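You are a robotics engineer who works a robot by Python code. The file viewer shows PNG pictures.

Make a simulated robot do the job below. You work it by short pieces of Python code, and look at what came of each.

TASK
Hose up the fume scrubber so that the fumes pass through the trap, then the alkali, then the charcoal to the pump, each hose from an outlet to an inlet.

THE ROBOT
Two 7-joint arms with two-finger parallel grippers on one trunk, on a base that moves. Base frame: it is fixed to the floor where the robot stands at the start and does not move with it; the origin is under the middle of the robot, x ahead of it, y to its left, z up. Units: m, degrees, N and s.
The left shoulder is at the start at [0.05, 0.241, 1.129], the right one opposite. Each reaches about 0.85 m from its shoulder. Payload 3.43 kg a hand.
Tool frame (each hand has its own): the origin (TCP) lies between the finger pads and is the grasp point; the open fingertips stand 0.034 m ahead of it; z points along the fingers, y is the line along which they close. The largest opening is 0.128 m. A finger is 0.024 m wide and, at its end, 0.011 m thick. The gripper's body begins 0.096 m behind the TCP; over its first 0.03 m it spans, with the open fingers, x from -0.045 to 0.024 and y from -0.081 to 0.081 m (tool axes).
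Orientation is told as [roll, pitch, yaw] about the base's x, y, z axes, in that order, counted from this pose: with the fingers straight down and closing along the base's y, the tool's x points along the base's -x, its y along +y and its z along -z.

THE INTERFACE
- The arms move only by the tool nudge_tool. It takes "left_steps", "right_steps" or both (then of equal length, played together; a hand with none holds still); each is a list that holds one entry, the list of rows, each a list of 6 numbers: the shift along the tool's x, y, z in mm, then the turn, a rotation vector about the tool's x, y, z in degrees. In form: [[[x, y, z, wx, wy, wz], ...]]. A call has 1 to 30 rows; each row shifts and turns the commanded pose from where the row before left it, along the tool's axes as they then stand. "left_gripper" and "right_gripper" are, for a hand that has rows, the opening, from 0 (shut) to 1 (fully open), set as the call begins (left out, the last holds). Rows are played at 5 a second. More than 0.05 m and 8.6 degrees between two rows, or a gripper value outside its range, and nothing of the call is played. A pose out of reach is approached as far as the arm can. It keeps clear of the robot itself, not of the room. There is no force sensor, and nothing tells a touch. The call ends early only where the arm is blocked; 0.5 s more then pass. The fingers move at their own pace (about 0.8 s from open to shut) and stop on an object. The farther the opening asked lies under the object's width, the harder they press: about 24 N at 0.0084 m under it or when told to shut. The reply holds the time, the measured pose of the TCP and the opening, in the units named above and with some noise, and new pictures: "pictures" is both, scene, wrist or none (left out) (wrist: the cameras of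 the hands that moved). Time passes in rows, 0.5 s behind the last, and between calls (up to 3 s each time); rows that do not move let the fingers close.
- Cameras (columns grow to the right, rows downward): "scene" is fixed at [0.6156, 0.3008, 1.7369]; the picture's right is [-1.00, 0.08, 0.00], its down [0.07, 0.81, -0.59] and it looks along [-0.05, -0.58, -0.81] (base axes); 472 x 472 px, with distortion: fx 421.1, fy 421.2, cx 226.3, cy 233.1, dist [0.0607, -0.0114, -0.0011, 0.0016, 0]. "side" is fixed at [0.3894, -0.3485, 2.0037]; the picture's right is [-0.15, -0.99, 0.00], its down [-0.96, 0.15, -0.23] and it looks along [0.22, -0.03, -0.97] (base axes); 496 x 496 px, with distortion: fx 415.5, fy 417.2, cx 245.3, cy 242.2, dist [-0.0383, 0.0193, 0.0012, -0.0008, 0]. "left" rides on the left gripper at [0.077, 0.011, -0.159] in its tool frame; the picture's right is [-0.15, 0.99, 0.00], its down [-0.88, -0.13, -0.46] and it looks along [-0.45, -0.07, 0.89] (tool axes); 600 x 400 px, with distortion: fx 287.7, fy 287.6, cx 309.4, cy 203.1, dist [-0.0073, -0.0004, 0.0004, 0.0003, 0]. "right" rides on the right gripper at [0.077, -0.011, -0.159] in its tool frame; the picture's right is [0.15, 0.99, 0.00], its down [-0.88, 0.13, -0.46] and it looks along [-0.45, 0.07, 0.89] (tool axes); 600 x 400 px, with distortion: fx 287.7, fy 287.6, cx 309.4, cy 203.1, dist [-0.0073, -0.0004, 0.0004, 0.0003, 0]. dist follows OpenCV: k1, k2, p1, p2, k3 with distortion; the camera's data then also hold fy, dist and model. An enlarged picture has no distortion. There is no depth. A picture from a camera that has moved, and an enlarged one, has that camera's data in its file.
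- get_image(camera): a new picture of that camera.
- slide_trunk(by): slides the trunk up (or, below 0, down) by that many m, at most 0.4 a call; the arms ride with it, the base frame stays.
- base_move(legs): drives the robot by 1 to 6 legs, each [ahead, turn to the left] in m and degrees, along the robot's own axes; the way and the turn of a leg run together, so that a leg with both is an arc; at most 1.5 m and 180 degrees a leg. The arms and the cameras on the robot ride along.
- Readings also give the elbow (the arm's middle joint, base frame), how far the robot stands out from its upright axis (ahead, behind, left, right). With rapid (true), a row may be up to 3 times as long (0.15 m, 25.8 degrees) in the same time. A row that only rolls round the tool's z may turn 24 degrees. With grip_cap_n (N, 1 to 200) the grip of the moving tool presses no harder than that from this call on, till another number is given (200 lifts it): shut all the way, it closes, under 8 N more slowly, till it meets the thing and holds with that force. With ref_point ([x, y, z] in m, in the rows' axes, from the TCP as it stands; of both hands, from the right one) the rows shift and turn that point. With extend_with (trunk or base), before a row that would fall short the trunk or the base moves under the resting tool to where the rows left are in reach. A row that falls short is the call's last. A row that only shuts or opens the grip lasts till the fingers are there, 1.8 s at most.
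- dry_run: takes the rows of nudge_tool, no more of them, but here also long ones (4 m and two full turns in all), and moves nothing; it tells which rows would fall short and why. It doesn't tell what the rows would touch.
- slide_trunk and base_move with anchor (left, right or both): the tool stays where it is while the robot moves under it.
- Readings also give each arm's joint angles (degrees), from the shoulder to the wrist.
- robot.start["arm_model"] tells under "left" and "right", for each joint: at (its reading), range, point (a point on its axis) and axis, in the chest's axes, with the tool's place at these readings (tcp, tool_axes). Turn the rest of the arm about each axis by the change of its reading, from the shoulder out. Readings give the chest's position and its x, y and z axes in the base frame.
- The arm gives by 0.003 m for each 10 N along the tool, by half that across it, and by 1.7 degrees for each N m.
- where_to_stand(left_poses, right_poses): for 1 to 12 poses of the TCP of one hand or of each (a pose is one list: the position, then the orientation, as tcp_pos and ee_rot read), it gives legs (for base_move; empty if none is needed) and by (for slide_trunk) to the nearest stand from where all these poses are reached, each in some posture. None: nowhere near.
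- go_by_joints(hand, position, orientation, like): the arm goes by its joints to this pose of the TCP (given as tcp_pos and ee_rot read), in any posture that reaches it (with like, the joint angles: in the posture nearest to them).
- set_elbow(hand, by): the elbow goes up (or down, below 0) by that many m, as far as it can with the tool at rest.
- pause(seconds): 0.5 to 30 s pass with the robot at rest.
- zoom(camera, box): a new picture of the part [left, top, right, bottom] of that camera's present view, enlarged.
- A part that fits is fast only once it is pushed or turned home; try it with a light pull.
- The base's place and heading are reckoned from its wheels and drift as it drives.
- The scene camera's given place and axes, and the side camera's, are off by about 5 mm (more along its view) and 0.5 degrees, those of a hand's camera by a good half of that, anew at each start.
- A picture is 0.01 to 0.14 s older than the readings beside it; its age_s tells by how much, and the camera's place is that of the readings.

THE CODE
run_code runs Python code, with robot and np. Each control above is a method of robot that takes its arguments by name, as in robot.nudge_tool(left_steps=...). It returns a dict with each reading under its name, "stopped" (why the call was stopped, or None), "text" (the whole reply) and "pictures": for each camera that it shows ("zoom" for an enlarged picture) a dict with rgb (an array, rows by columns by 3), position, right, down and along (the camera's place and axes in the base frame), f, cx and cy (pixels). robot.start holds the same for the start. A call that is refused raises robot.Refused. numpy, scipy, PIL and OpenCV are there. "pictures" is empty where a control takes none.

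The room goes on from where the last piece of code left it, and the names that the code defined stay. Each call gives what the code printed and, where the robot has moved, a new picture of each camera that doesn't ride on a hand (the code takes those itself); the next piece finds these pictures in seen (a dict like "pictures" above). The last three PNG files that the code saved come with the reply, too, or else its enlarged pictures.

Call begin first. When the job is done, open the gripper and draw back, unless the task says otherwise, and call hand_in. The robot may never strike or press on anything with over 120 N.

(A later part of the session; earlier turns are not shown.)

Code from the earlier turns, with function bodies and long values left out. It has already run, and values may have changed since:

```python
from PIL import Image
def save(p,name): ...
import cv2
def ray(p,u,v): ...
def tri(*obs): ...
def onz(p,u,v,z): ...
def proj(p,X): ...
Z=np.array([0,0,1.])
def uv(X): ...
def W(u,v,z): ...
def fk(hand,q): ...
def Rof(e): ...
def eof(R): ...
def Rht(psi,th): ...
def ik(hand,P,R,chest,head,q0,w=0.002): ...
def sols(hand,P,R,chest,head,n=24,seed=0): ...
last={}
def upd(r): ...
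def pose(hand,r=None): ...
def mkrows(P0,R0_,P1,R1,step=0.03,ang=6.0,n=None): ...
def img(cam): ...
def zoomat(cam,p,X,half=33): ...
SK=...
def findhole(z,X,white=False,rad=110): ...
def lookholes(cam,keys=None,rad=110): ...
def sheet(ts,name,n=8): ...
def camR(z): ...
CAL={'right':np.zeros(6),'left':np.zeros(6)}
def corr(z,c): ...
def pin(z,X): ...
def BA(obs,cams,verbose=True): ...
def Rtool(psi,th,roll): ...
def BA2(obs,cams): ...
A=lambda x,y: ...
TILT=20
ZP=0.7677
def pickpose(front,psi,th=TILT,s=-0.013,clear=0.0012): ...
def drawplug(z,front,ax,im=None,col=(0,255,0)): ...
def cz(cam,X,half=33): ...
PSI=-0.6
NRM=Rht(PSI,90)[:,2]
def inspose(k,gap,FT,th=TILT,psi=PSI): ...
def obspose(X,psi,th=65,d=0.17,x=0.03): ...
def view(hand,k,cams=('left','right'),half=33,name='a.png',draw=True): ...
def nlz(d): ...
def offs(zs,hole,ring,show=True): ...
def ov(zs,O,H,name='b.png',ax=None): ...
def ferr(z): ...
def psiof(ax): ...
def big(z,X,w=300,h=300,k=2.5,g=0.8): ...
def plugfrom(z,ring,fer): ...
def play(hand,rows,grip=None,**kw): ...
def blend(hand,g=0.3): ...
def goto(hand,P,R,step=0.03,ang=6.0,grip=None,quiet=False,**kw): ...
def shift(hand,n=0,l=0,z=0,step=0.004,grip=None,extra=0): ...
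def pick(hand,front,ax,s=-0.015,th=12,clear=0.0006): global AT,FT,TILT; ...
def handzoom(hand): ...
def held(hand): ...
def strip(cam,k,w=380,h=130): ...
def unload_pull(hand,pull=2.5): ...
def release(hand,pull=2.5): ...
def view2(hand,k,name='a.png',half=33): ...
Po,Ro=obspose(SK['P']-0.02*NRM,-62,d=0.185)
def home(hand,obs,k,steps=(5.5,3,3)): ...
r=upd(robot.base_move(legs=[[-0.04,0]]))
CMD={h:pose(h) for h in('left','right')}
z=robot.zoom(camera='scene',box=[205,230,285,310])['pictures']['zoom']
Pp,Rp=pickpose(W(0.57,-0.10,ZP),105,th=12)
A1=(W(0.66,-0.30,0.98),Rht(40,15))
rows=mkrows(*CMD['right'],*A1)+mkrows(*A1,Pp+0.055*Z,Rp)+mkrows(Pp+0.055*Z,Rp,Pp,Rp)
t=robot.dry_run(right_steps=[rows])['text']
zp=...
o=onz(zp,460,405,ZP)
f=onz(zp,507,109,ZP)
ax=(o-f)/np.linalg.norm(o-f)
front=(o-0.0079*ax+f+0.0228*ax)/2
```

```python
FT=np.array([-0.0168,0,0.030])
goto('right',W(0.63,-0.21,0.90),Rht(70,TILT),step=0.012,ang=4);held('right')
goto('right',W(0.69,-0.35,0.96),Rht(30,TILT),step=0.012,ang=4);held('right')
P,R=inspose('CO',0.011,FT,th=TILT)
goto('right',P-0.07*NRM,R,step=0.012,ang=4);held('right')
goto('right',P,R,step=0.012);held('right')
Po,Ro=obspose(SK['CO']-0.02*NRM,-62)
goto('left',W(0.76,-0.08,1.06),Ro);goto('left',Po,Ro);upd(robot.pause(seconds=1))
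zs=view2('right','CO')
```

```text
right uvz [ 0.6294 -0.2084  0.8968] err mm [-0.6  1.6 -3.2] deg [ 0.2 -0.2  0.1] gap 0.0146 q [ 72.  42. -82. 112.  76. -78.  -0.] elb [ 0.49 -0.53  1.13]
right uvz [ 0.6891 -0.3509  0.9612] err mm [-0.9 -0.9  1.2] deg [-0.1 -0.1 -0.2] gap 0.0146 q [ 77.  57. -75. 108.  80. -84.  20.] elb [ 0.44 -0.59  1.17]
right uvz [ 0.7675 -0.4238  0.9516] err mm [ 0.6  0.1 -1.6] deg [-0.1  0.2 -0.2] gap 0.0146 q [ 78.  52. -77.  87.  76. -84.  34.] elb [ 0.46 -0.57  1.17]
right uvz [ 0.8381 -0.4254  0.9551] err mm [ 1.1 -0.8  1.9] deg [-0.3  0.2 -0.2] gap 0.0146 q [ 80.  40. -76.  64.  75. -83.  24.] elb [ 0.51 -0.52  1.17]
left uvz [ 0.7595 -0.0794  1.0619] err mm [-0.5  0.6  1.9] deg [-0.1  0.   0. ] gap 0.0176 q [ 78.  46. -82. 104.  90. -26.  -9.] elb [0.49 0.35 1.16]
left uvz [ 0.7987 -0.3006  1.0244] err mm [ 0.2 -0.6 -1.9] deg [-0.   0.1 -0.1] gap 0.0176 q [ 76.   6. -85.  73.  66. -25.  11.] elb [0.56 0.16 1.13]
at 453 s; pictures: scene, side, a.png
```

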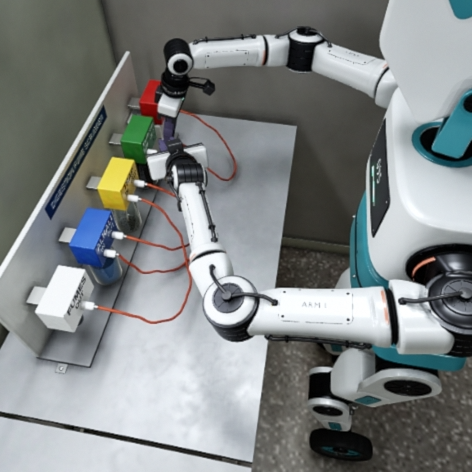

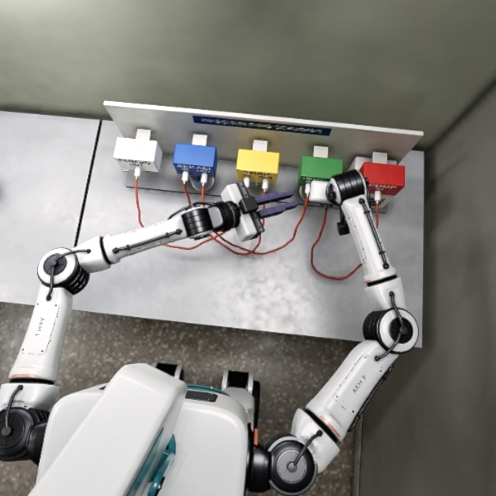

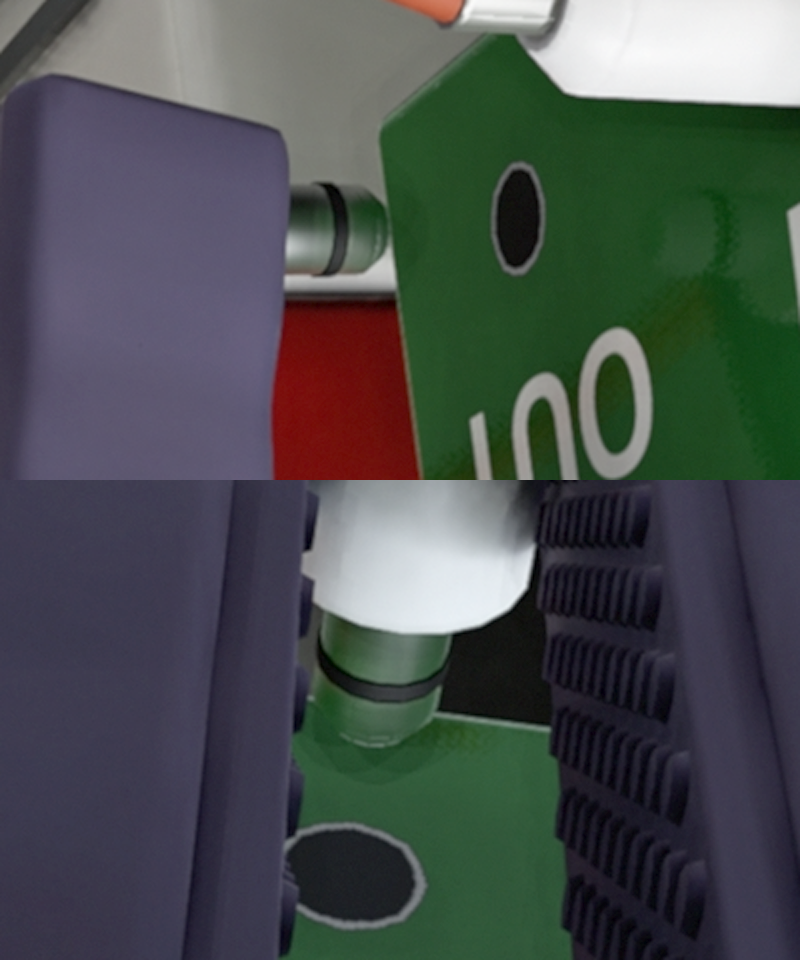

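```python
d,H,O=offs(zs,[(518,218),(350,395.5)],[(325,229),(384,172.5)])
shift('right',n=d[0]-6.4-3,l=d[1],z=d[2],step=0.003,extra=3)
zs=view2('right','CO')
```

```text
hole [ 0.8875 -0.4267  0.9251] [1.1, 1.1] ring [ 0.8671 -0.427   0.9261] [1.0, 1.0] hole-ring (n,lat,z) mm [20.4   0.5  -1.01]
moved [11.2  0.5 -2. ] lag [-0.8  0.6 -0.2] at [ 0.8491 -0.425   0.9529] gap 0.0145 rot [-0.3, -11.9, -15.6]
at 454 s; pictures: scene, side, a.png
```

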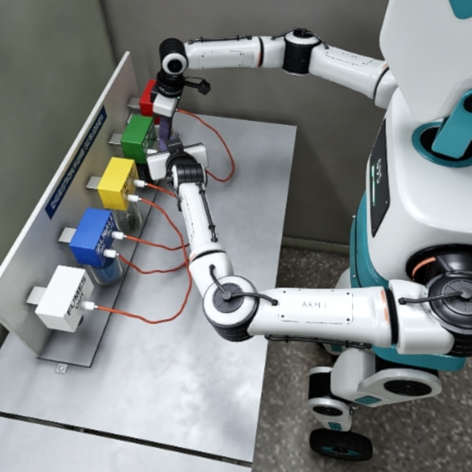

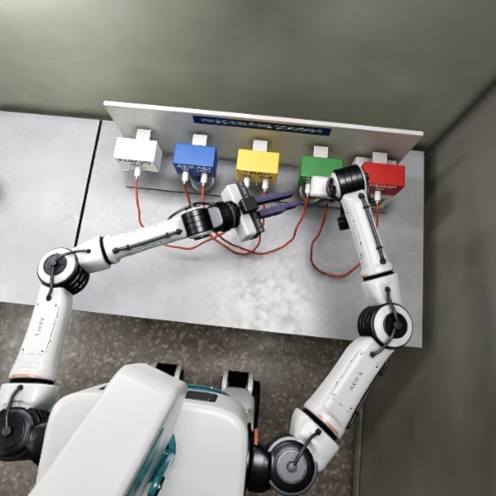

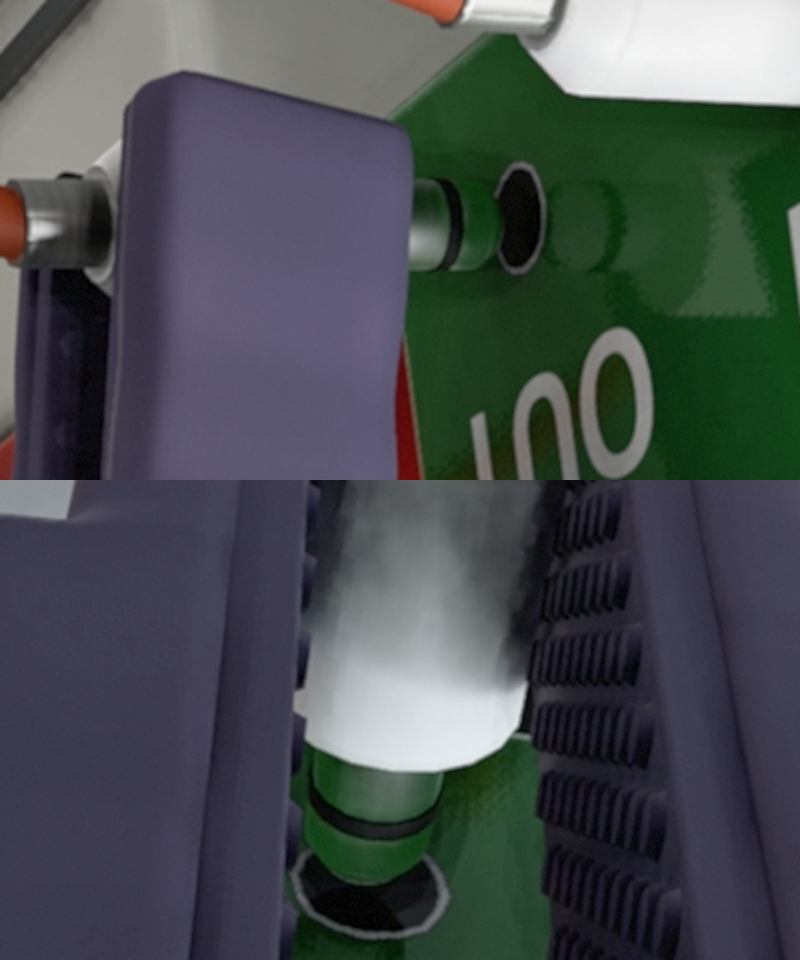

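```python
d,H,O=offs(zs,[(520,218),(370,404)],[(441,225),(375,309)])
shift('right',n=1.5,l=d[1]*.8,z=d[2]*.8,step=0.002,extra=1)
shift('right',n=d[0]+7.9-1.5-5,step=0.002,extra=2)
zs=view2('right','CO')
```

```text
hole [ 0.8868 -0.4252  0.9255] [1.0, 1.0] ring [ 0.8786 -0.426   0.9259] [0.9, 0.9] hole-ring (n,lat,z) mm [ 8.18  0.82 -0.41]
moved [0.9 1.4 0. ] lag [-0.2 -0.2 -0.5] at [ 0.85   -0.4236  0.9529] gap 0.0145 rot [-0.3, -11.8, -15.7]
moved [ 9.1 -0.9  0.4] lag [ 0.3  0.7 -0.9] at [ 0.8591 -0.4246  0.9533] gap 0.0145 rot [-0.2, -11.8, -15.3]
at 456 s; pictures: scene, side, a.png
```

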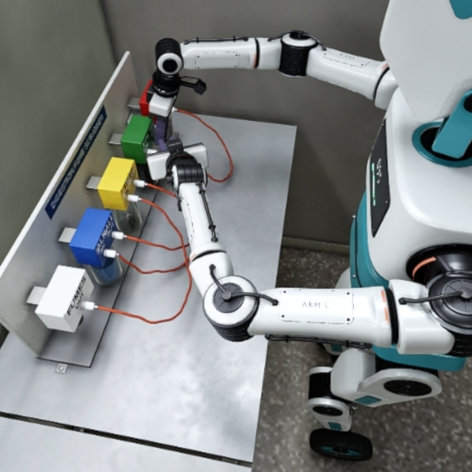

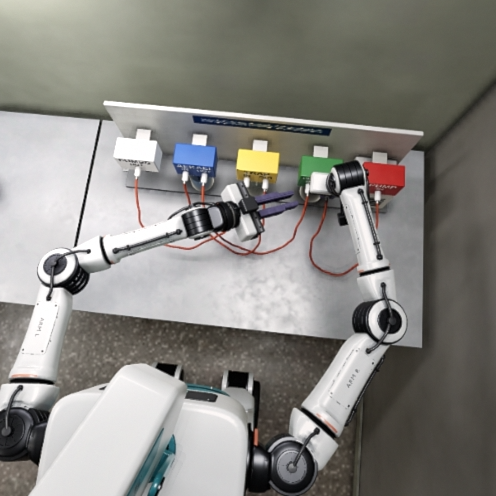

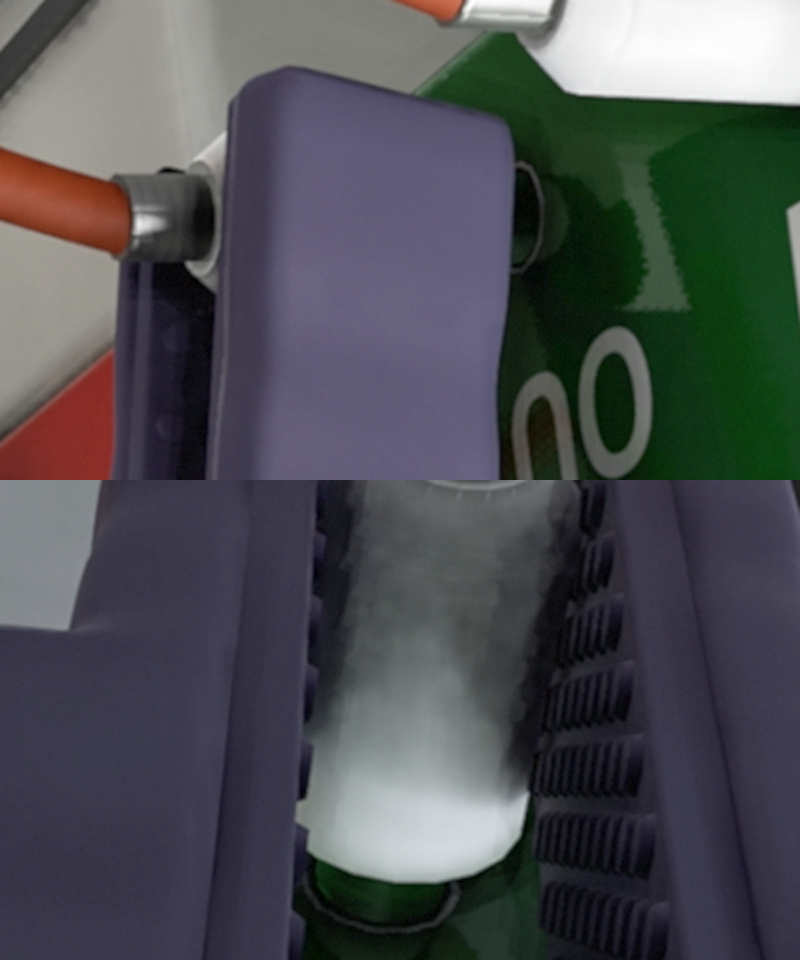

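```python
home('right','left','CO',steps=(6,3,3))
```

```text
moved [1.9 0.7 0.3] lag [ 4.4 -0.  -1.2] at [ 0.861  -0.4239  0.9536] gap 0.0145 rot [-0.2, -11.2, -15.3]
moved [ 3.8 -2.  -0.5] lag [ 3.7  1.9 -0.7] at [ 0.8647 -0.4259  0.9531] gap 0.0145 rot [-0.2, -11.2, -15.4]
moved [1.4 1.6 0.4] lag [ 5.3  0.3 -1.1] at [ 0.8661 -0.4243  0.9535] gap 0.0145 rot [-0.1, -11.1, -15.4]
moved [ 0.3  0.1 -0.1] lag [ 7.   0.2 -1. ] at [ 0.8664 -0.4242  0.9534] gap 0.0145 rot [-0.3, -10.8, -15.3]
moved [ 1.5  0.5 -0.4] lag [-4.  -0.3 -0.6] at [ 0.8679 -0.4237  0.953 ] gap 0.0145 rot [-0.1, -12.3, -15.3]
moved [0. 0. 0.] lag [-1.5 -0.3 -0.6] at [ 0.8679 -0.4237  0.953 ] gap 0.0145 rot [-0.2, -12.2, -15.5]
moved [-12.6  -0.7  31.2] lag [ 2.   0.6 -1.4] at [ 0.8554 -0.4243  0.9841] gap 0.0256 rot [-0.1, -12.2, -15.4]
at 465 s; pictures: scene, side, b.png
```

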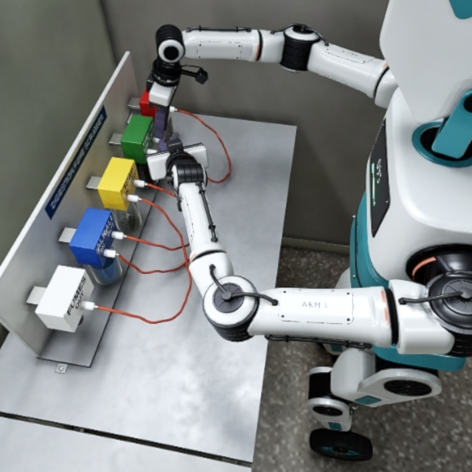

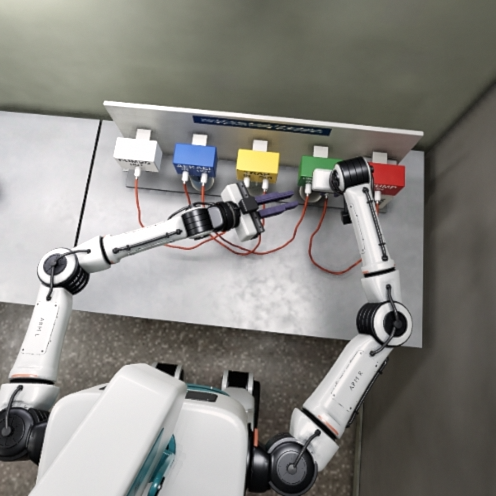

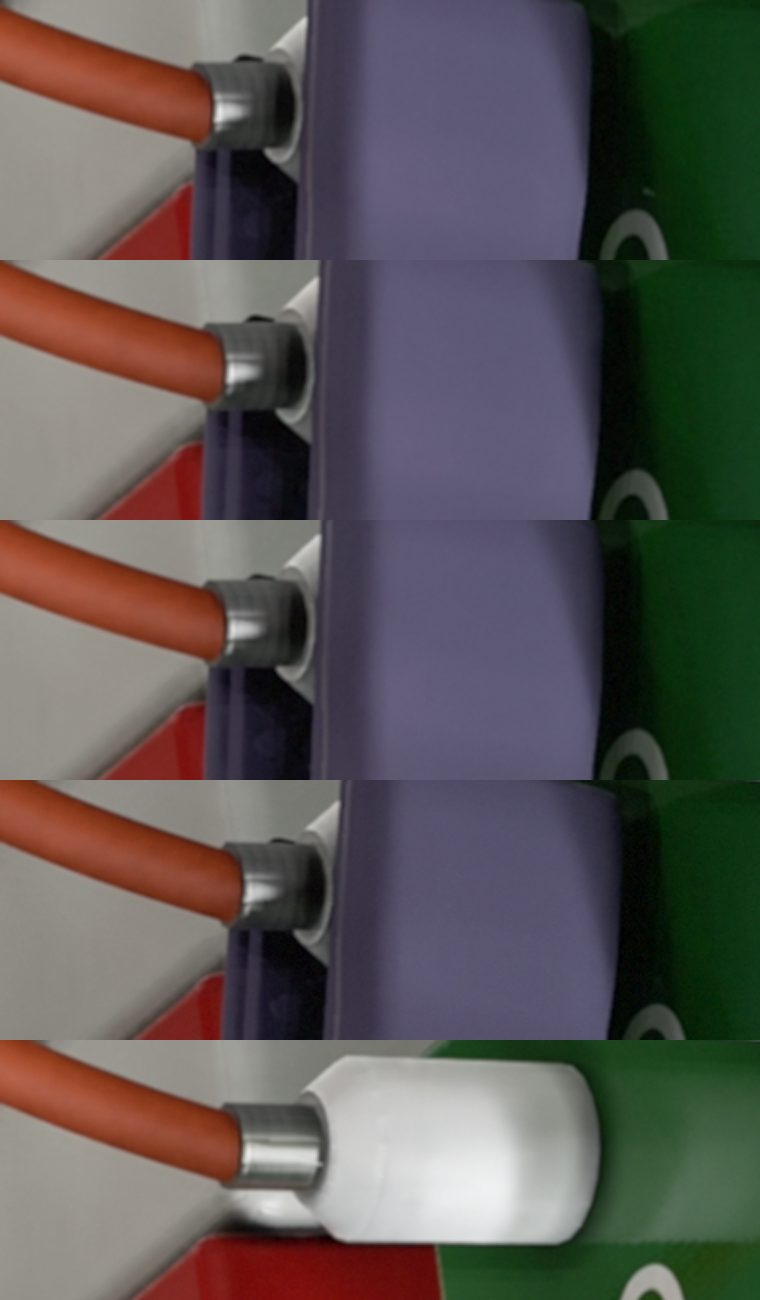

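```python
Po,Ro=obspose(SK['TO']-0.02*NRM,-62)
goto('left',Po+W(-0.02,0.01,0.01),Ro);goto('left',Po,Ro)
R=Rht(PSI,12);Pt=W(0.867,-0.2550,0.9530)
goto('right',W(0.835,-0.42,1.0),R,grip=0.22)
goto('right',Pt+W(-0.03,0,0.047),R,step=0.02)
goto('right',Pt+W(-0.006,0,0.022),R,step=0.01)
goto('right',Pt,R,step=0.005);upd(robot.pause(seconds=0.7))
zs=view2('right','TO')
save(robot.zoom(camera='right',box=[260,132,360,198])['pictures']['zoom'],'b.png')
```

```text
left uvz [ 0.7788 -0.1178  1.037 ] err mm [-1.3  2.4  1.1] deg [-0.1 -0.1  0.2] gap 0.0176 q [ 77.  38. -84.  98.  85. -24.  -6.] elb [0.51 0.32 1.15]
left uvz [ 0.7995 -0.1296  1.0247] err mm [-0.7  0.6 -1.2] deg [-0.1  0.1 -0.3] gap 0.0176 q [ 75.  34. -83.  90.  91. -24. -14.] elb [0.52 0.3  1.14]
right uvz [ 0.8333 -0.4229  1.0011] err mm [-1.7 -2.9  1.1] deg [ 0.2 -0.1  0.1] gap 0.0285 q [ 85.  40. -76.  66.  77. -88.  24.] elb [ 0.5  -0.52  1.19]
right uvz [ 0.8349 -0.254   1.0006] err mm [-2.1  1.   0.6] deg [0.1 0.1 0.1] gap 0.0285 q [ 85.  22. -76.  65.  73. -90.  41.] elb [ 0.55 -0.44  1.19]
right uvz [ 0.8617 -0.2554  0.975 ] err mm [ 0.7 -0.4  0. ] deg [0.1 0.1 0.4] gap 0.0285 q [ 85.  17. -77.  54.  72. -87.  35.] elb [ 0.56 -0.41  1.18]
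right uvz [ 0.8671 -0.2557  0.9519] err mm [ 0.1 -0.7 -1.1] deg [ 0.2 -0.1  0.1] gap 0.0285 q [ 83.  16. -77.  51.  71. -84.  34.] elb [ 0.56 -0.41  1.16]
at 474 s; pictures: scene, side, a.png, b.png
```

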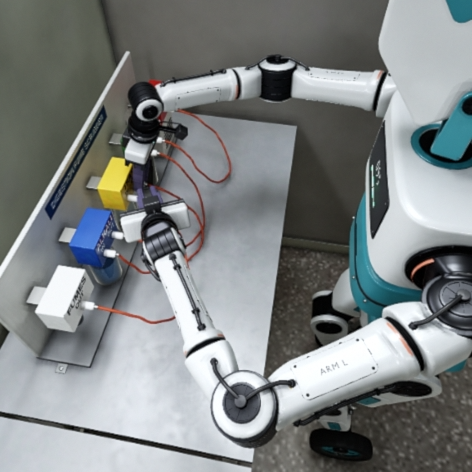

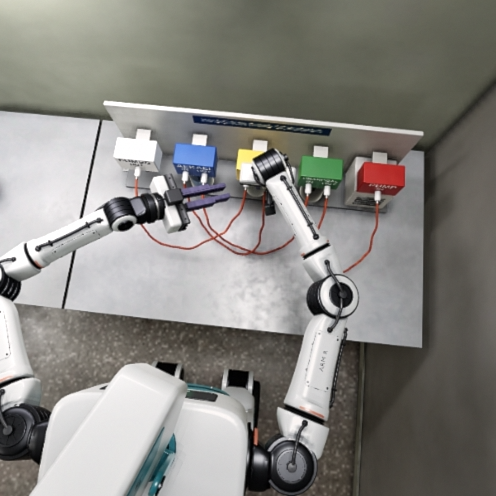

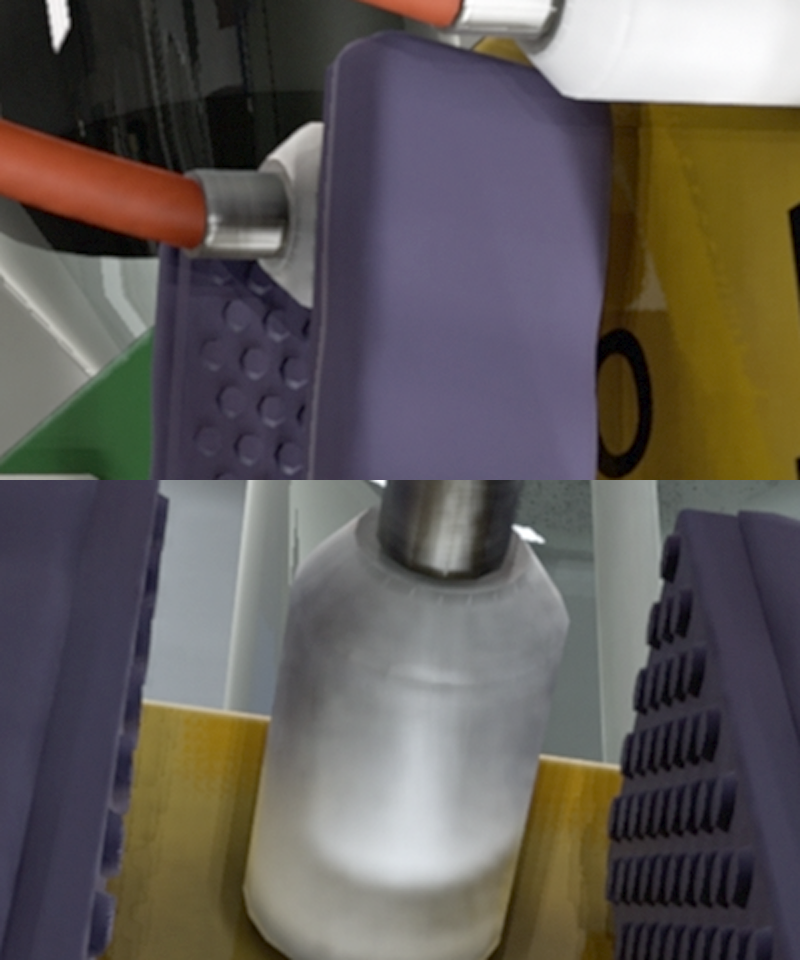

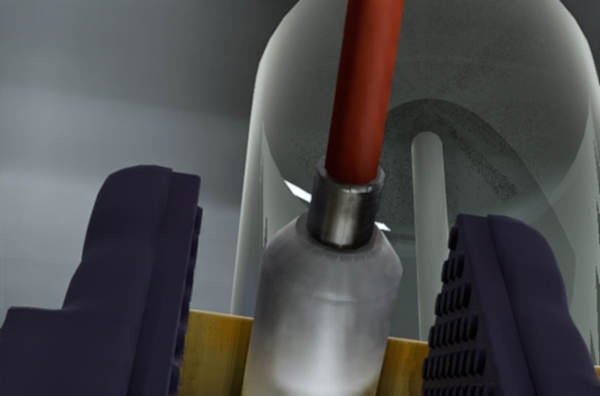

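```python
def fixedzoom(cam,k):
    p=corr(img(cam),CAL[cam]);u,v=proj(p,SK[k]-0.015*NRM)
    return [int(u-50),int(v-33),int(u+50),int(v+33)]
def fz(cam,box): 
    t=robot.zoom(camera=cam,box=box)['pictures']['zoom']['rgb'][130:260,110:490]
    return cv2.resize((255*(t/255.)**0.7).astype(np.uint8),None,fx=2,fy=2,interpolation=cv2.INTER_CUBIC)
def repush(hand,obs,k):
    box=fixedzoom(obs,k);T=[fz(obs,box)]
    play(hand,[[0]*6],grip=0);play(hand,[[0]*6])
    shift(hand,n=6,step=0.0015,extra=2);T.append(fz(obs,box))
    shift(hand,n=-9,step=0.002,extra=2);T.append(fz(obs,box))
    release(hand,3);T.append(fz(obs,box))
    Image.fromarray(np.vstack(T)).save('b.png')
shift('right',l=0.6)
repush('right','left','TO')
```

```text
moved [ 0.  -0.1  0.1] lag [0.  1.3 0.8] at [ 0.867  -0.2559  0.9519] gap 0.0285 rot [0.3, -12.0, -15.5]
moved [0.4 0.1 0.3] lag [ 6.1 -1.1 -0.1] at [ 0.867  -0.2536  0.9528] gap 0.0146 rot [0.1, -11.3, -15.7]
moved [-0.7  0.  -0.6] lag [-2.2 -1.1  0.5] at [ 0.8662 -0.2535  0.9522] gap 0.0146 rot [0.2, -12.5, -15.9]
moved [ 0.2 -0.   0.2] lag [ 0.6 -1.   0.3] at [ 0.8665 -0.2536  0.9524] gap 0.0146 rot [0.2, -12.0, -15.8]
moved [-10.9   1.4  30.2] lag [ 0.7 -1.2 -0.7] at [ 0.8566 -0.2536  0.9842] gap 0.0257 rot [0.2, -12.0, -15.9]
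at 482 s; pictures: scene, side, b.png
```

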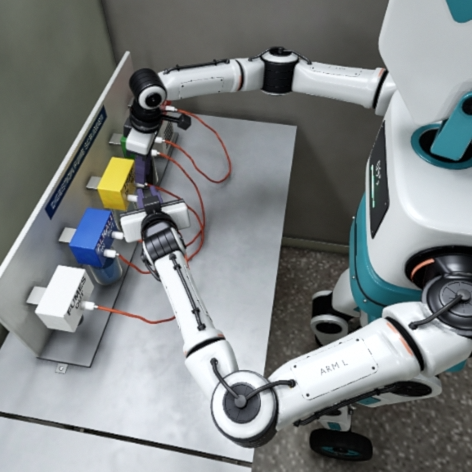

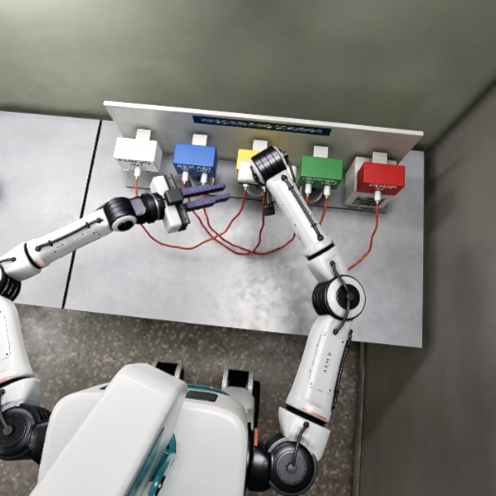

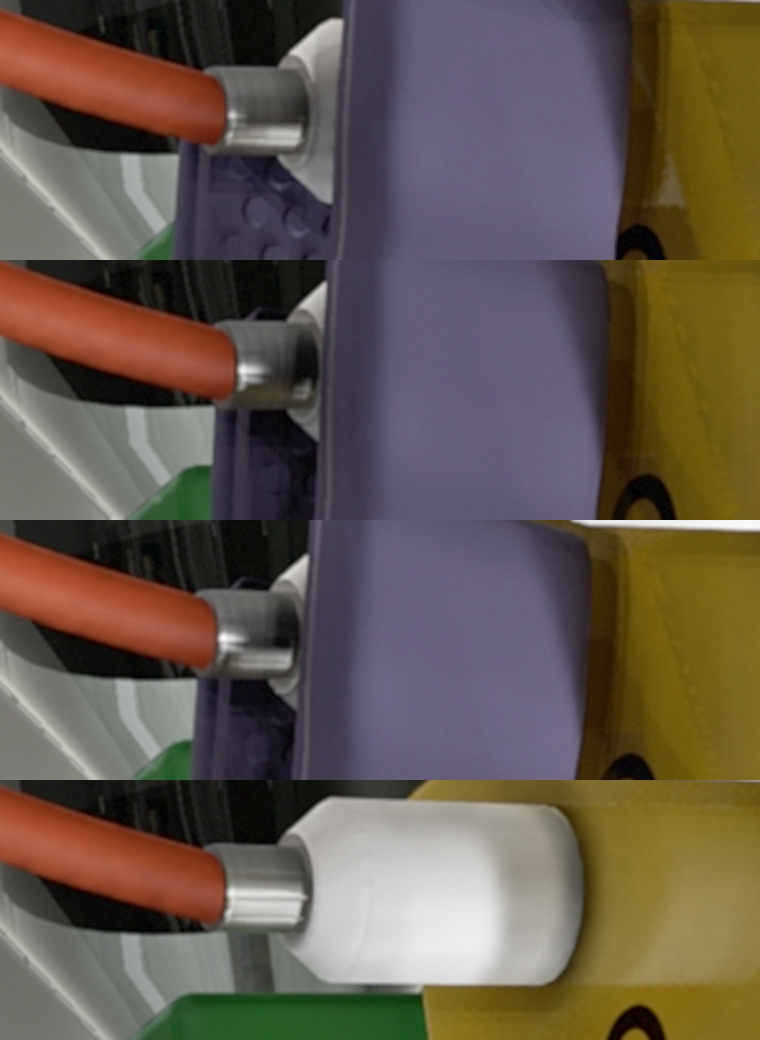

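```python
goto('right',W(0.80,-0.27,1.03),Rht(10,25),grip=0.14)
goto('left',W(0.77,0.05,1.05),Rht(-35,45),grip=0.22)
R=Rht(PSI,12);Pt=W(0.8680,0.1017,0.9520)
goto('left',Pt+W(-0.04,0,0.055),R,step=0.02)
goto('left',Pt+W(-0.006,0,0.022),R,step=0.01)
goto('left',Pt,R,step=0.005)
Po,Ro=obspose(SK['F']-0.02*NRM,62)
goto('right',W(0.77,-0.18,1.05),Ro);goto('right',Po,Ro);upd(robot.pause(seconds=0.7))
zs=view2('left','F')
save(robot.zoom(camera='left',box=[260,132,360,198])['pictures']['zoom'],'b.png')
```

```text
right uvz [ 0.7998 -0.2672  1.0317] err mm [-0.2  2.8  1.7] deg [-0.2 -0.1  0. ] gap 0.0178 q [ 86.  37. -75.  93.  70. -85.  44.] elb [ 0.51 -0.51  1.18]
left uvz [0.7703 0.049  1.052 ] err mm [ 0.3 -1.   2. ] deg [-0.2 -0.  -0. ] gap 0.0288 q [ 91.  55. -86. 112.  73. -53.  28.] elb [0.45 0.39 1.2 ]
left uvz [0.8288 0.0995 1.0067] err mm [ 0.8 -2.2 -0.3] deg [ 0.1 -0.1 -0.4] gap 0.0288 q [ 94.  30. -90.  70.  85. -84.  40.] elb [0.54 0.28 1.22]
left uvz [0.8606 0.1028 0.9727] err mm [-1.4  1.1 -1.3] deg [ 0.  -0.  -0.3] gap 0.0288 q [ 90.  24. -90.  57.  84. -80.  33.] elb [0.55 0.25 1.2 ]
left uvz [0.8681 0.1019 0.9525] err mm [0.1 0.2 0.5] deg [ 0. -0. -0.] gap 0.0288 q [ 88.  22. -91.  53.  84. -78.  32.] elb [0.55 0.24 1.19]
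right uvz [ 0.77   -0.1788  1.0508] err mm [0.  1.2 0.8] deg [0.1 0.1 0.1] gap 0.0178 q [ 62.  50. -62. 101. 100. -37. -28.] elb [ 0.45 -0.57  1.12]
right uvz [ 0.8028 -0.0262  1.0236] err mm [-0.9 -2.6 -1. ] deg [-0.   0.1  0.1] gap 0.0178 q [ 67.  25. -72.  87.  78. -32. -10.] elb [ 0.52 -0.46  1.1 ]
at 496 s; pictures: scene, side, a.png, b.png
```

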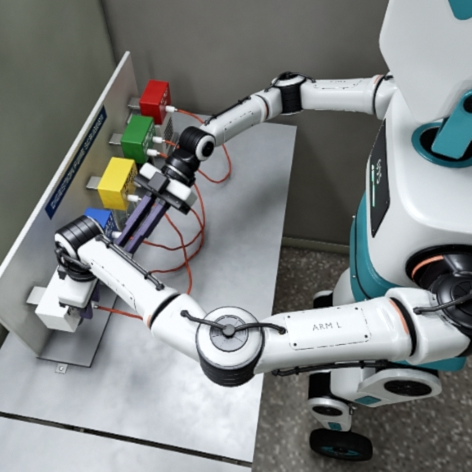

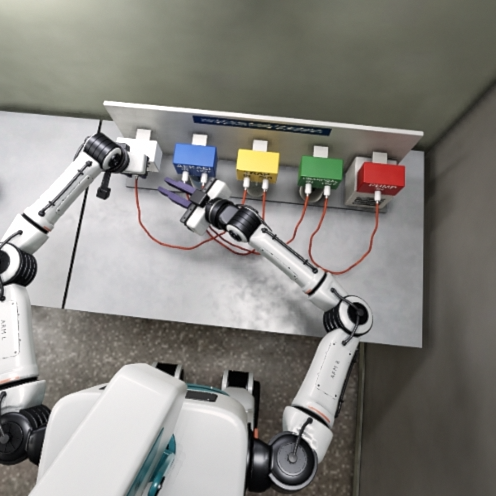

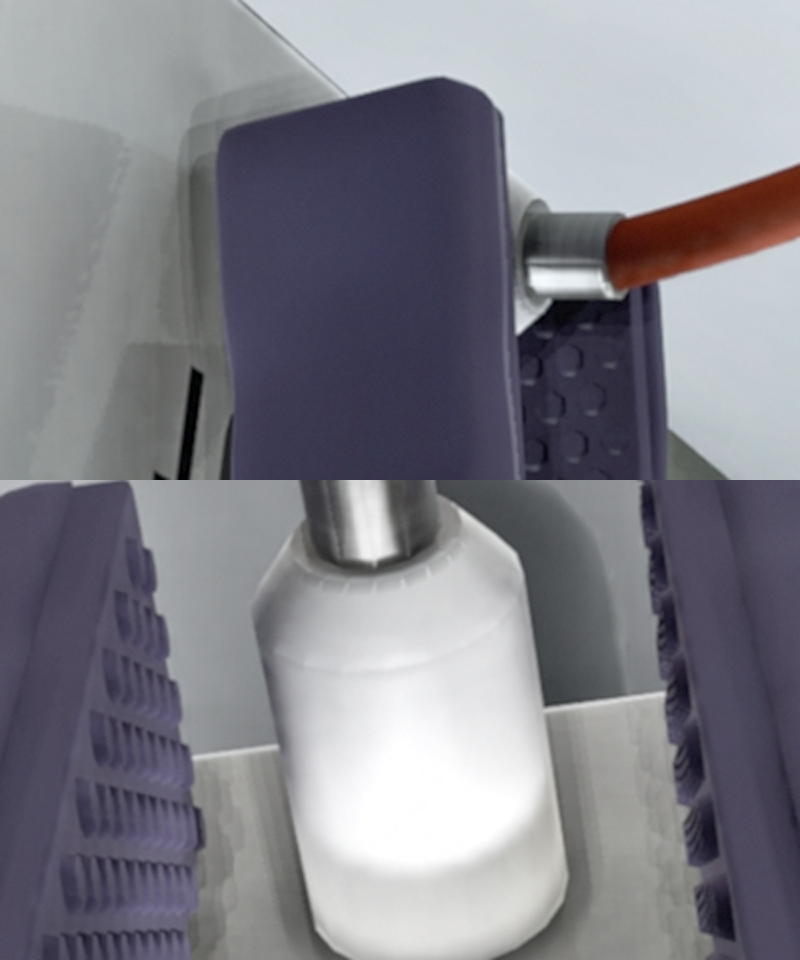

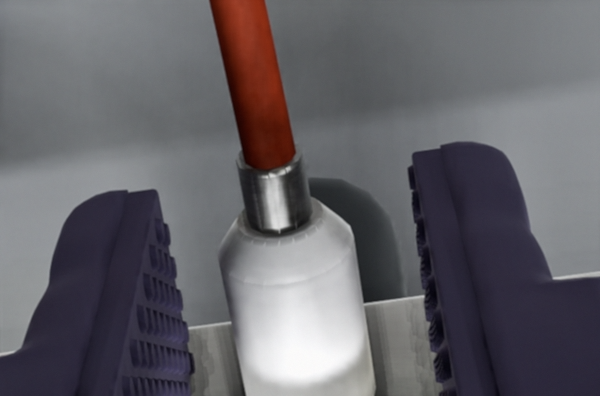

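```python
shift('left',l=-1.0)
repush('left','right','F')
```

```text
moved [0.  0.2 1.2] lag [-0.2 -1.5 -1.6] at [0.8682 0.1023 0.9537] gap 0.0288 rot [0.0, -12.0, -15.5]
moved [ 0.5 -0.2  0.4] lag [ 5.4 -1.5 -2.1] at [0.8686 0.1022 0.9542] gap 0.0144 rot [0.3, -11.4, -15.4]
moved [-0.7  0.  -0.6] lag [-2.9 -1.5 -1.5] at [0.8679 0.1022 0.9536] gap 0.0144 rot [0.2, -12.5, -15.2]
moved [0.1 0.  0.1] lag [ 0.  -1.5 -1.6] at [0.868  0.1022 0.9537] gap 0.0144 rot [0.2, -12.3, -15.4]
moved [-9.2  1.1 29.6] lag [-0.9 -0.8  0.5] at [0.8591 0.1012 0.9815] gap 0.0254 rot [0.1, -11.9, -15.3]
at 503 s; pictures: scene, side, b.png
```

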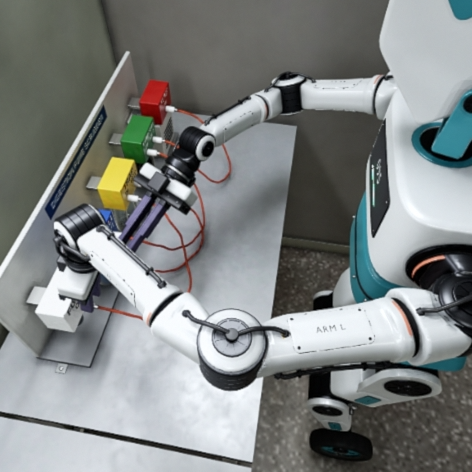

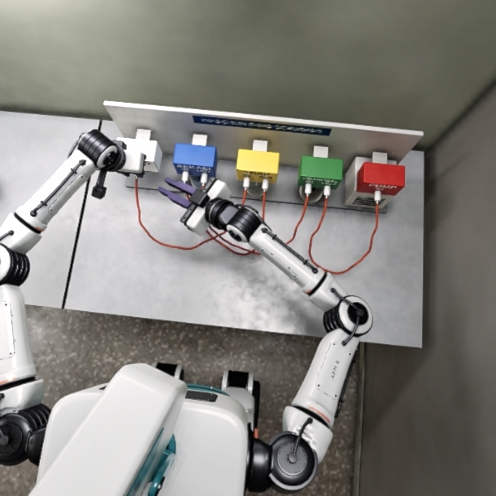

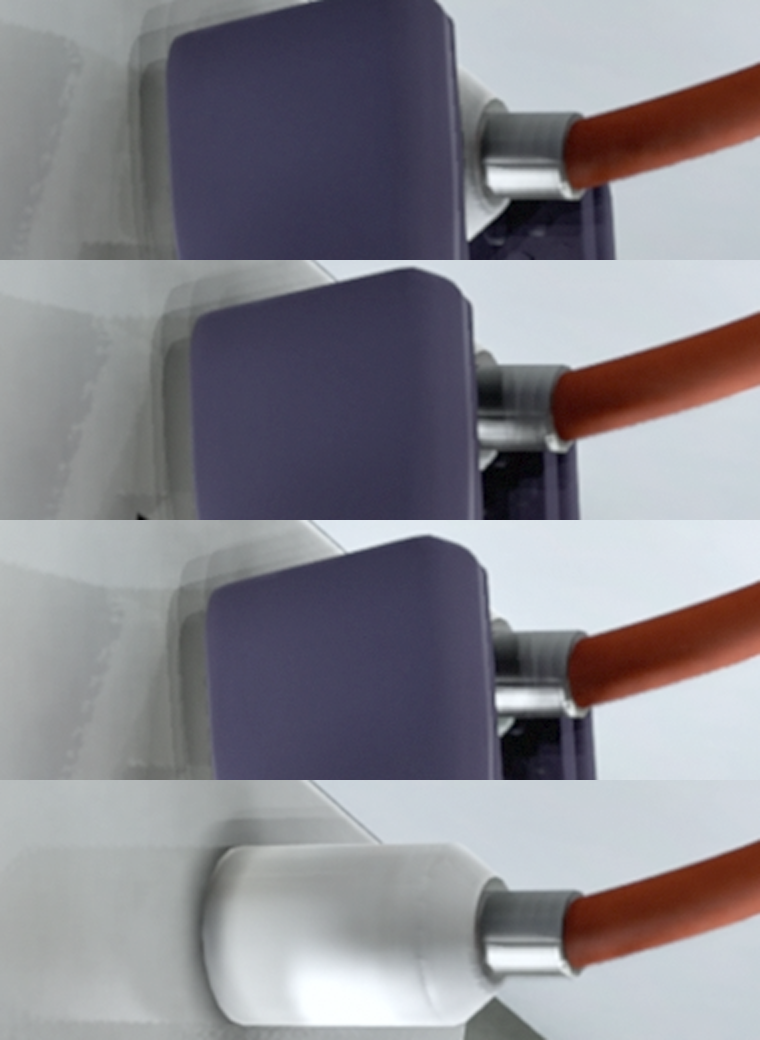

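```python
goto('right',W(0.76,-0.20,1.07),Rht(40,55))
goto('left',W(0.80,0.12,1.05),Rht(0,25))
goto('left',W(0.72,0.22,1.10),Rht(0,40),grip=1)
goto('right',W(0.72,-0.26,1.08),Rht(0,40),grip=1)
upd(robot.pause(seconds=2))
T=[]
for k in ['F','AI','AO','TI','TO','CI','CO','P']:
    p=robot.get_image(camera='scene')['pictures']['scene'];u,v=proj(p,SK[k])
    T.append(cv2.resize(robot.zoom(camera='scene',box=[int(u-25),int(v-25),int(u+25),int(v+25)])['pictures']['zoom']['rgb'],(300,300),interpolation=cv2.INTER_AREA))
sheet(T,'a.png',4)
r=upd(robot.base_move(legs=[[-0.15,0]]));print(r['stopped']);upd(robot.pause(seconds=2))
save(robot.zoom(camera='side',box=[110,100,420,330])['pictures']['zoom'],'b.png')
save(robot.zoom(camera='scene',box=[20,70,280,340])['pictures']['zoom'],'c.png')
print(last['text'])
```

```text
right uvz [ 0.7585 -0.1972  1.0685] err mm [-1.5  2.8 -1.5] deg [-0.2 -0.2 -0.2] gap 0.0178 q [ 70.  51. -66. 117.  59. -52.  28.] elb [ 0.45 -0.57  1.14]
left uvz [0.8    0.1207 1.0513] err mm [0.  0.7 1.3] deg [ 0.2 -0.  -0.2] gap 0.0254 q [ 97.  43. -88.  94.  76. -80.  52.] elb [0.49 0.34 1.24]
left uvz [0.7229 0.2232 1.1002] err mm [2.9 3.2 0.2] deg [-0.1 -0.1 -0.4] gap 0.1276 q [101.  73. -86. 122.  70. -74.  51.] elb [0.36 0.43 1.22]
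right uvz [ 0.7187 -0.2592  1.0794] err mm [-1.3  0.8 -0.6] deg [ 0.  0. -0.] gap 0.1282 q [ 79.  42. -65. 123.  53. -98.  70.] elb [ 0.49 -0.53  1.16]
None
t: 515.9
left_tcp_pos: [0.6132, 0.0678, 1.0995]
left_ee_rot: [0.0, -40.0, -15.1]
left_finger_gap: 0.1276
left_joint angles: [100.6, 73.3, -86.0, 121.8, 69.7, -74.0, 50.9]
left_elbow: [0.3207, 0.3653, 1.2214]
right_tcp_pos: [0.4854, -0.3979, 1.0786]
right_ee_rot: [0.0, -39.9, -15.0]
right_finger_gap: 0.1282
right_joint angles: [78.7, 42.3, -65.3, 123.1, 52.7, -97.7, 69.9]
right_elbow: [0.1987, -0.6039, 1.1638]
trunk travel left (down, up): [-0.373, 0.028]
robot x, y, heading: [0.0277, -0.1064, -15.2]
stands out: [0.545, 0.28, 0.596, 0.505]
chest position: [0.0329, -0.1081, 1.2014]
chest axes: [[0.9655, -0.2604, 0.0], [0.2604, 0.9655, 0.0], [0.0, 0.0, 1.0]]
at 516 s; pictures: scene, side, a.png, b.png, c.png
```

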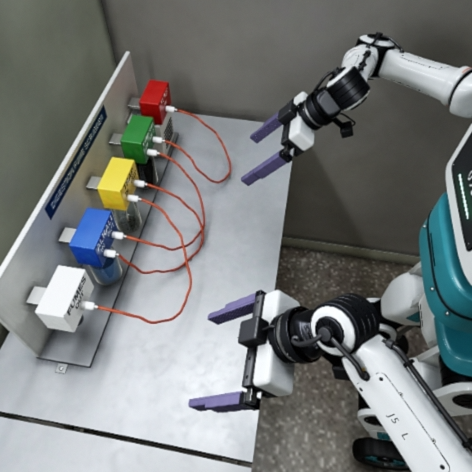

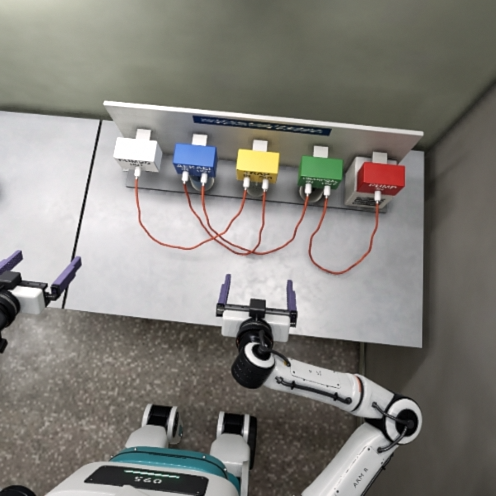

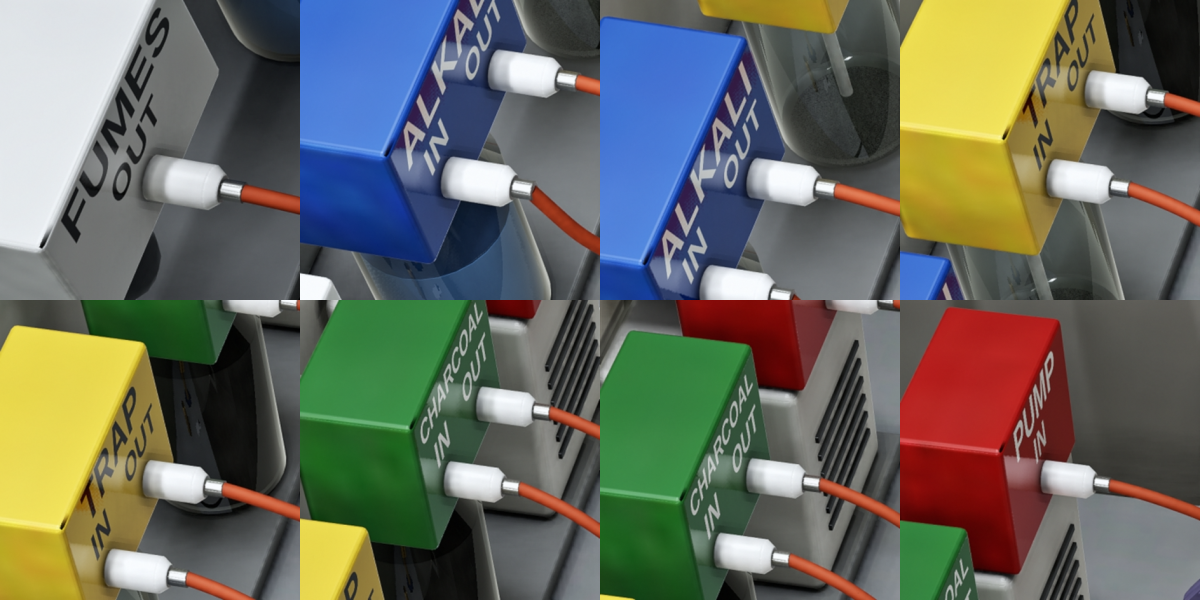

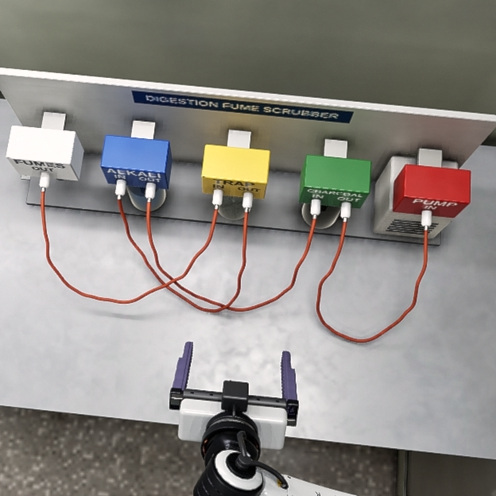

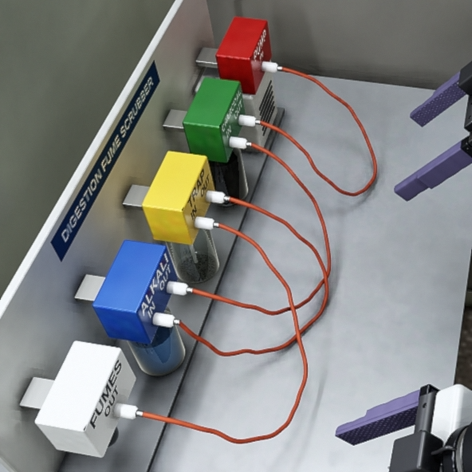

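Request:
hand_in()

```text
Handed in.
```

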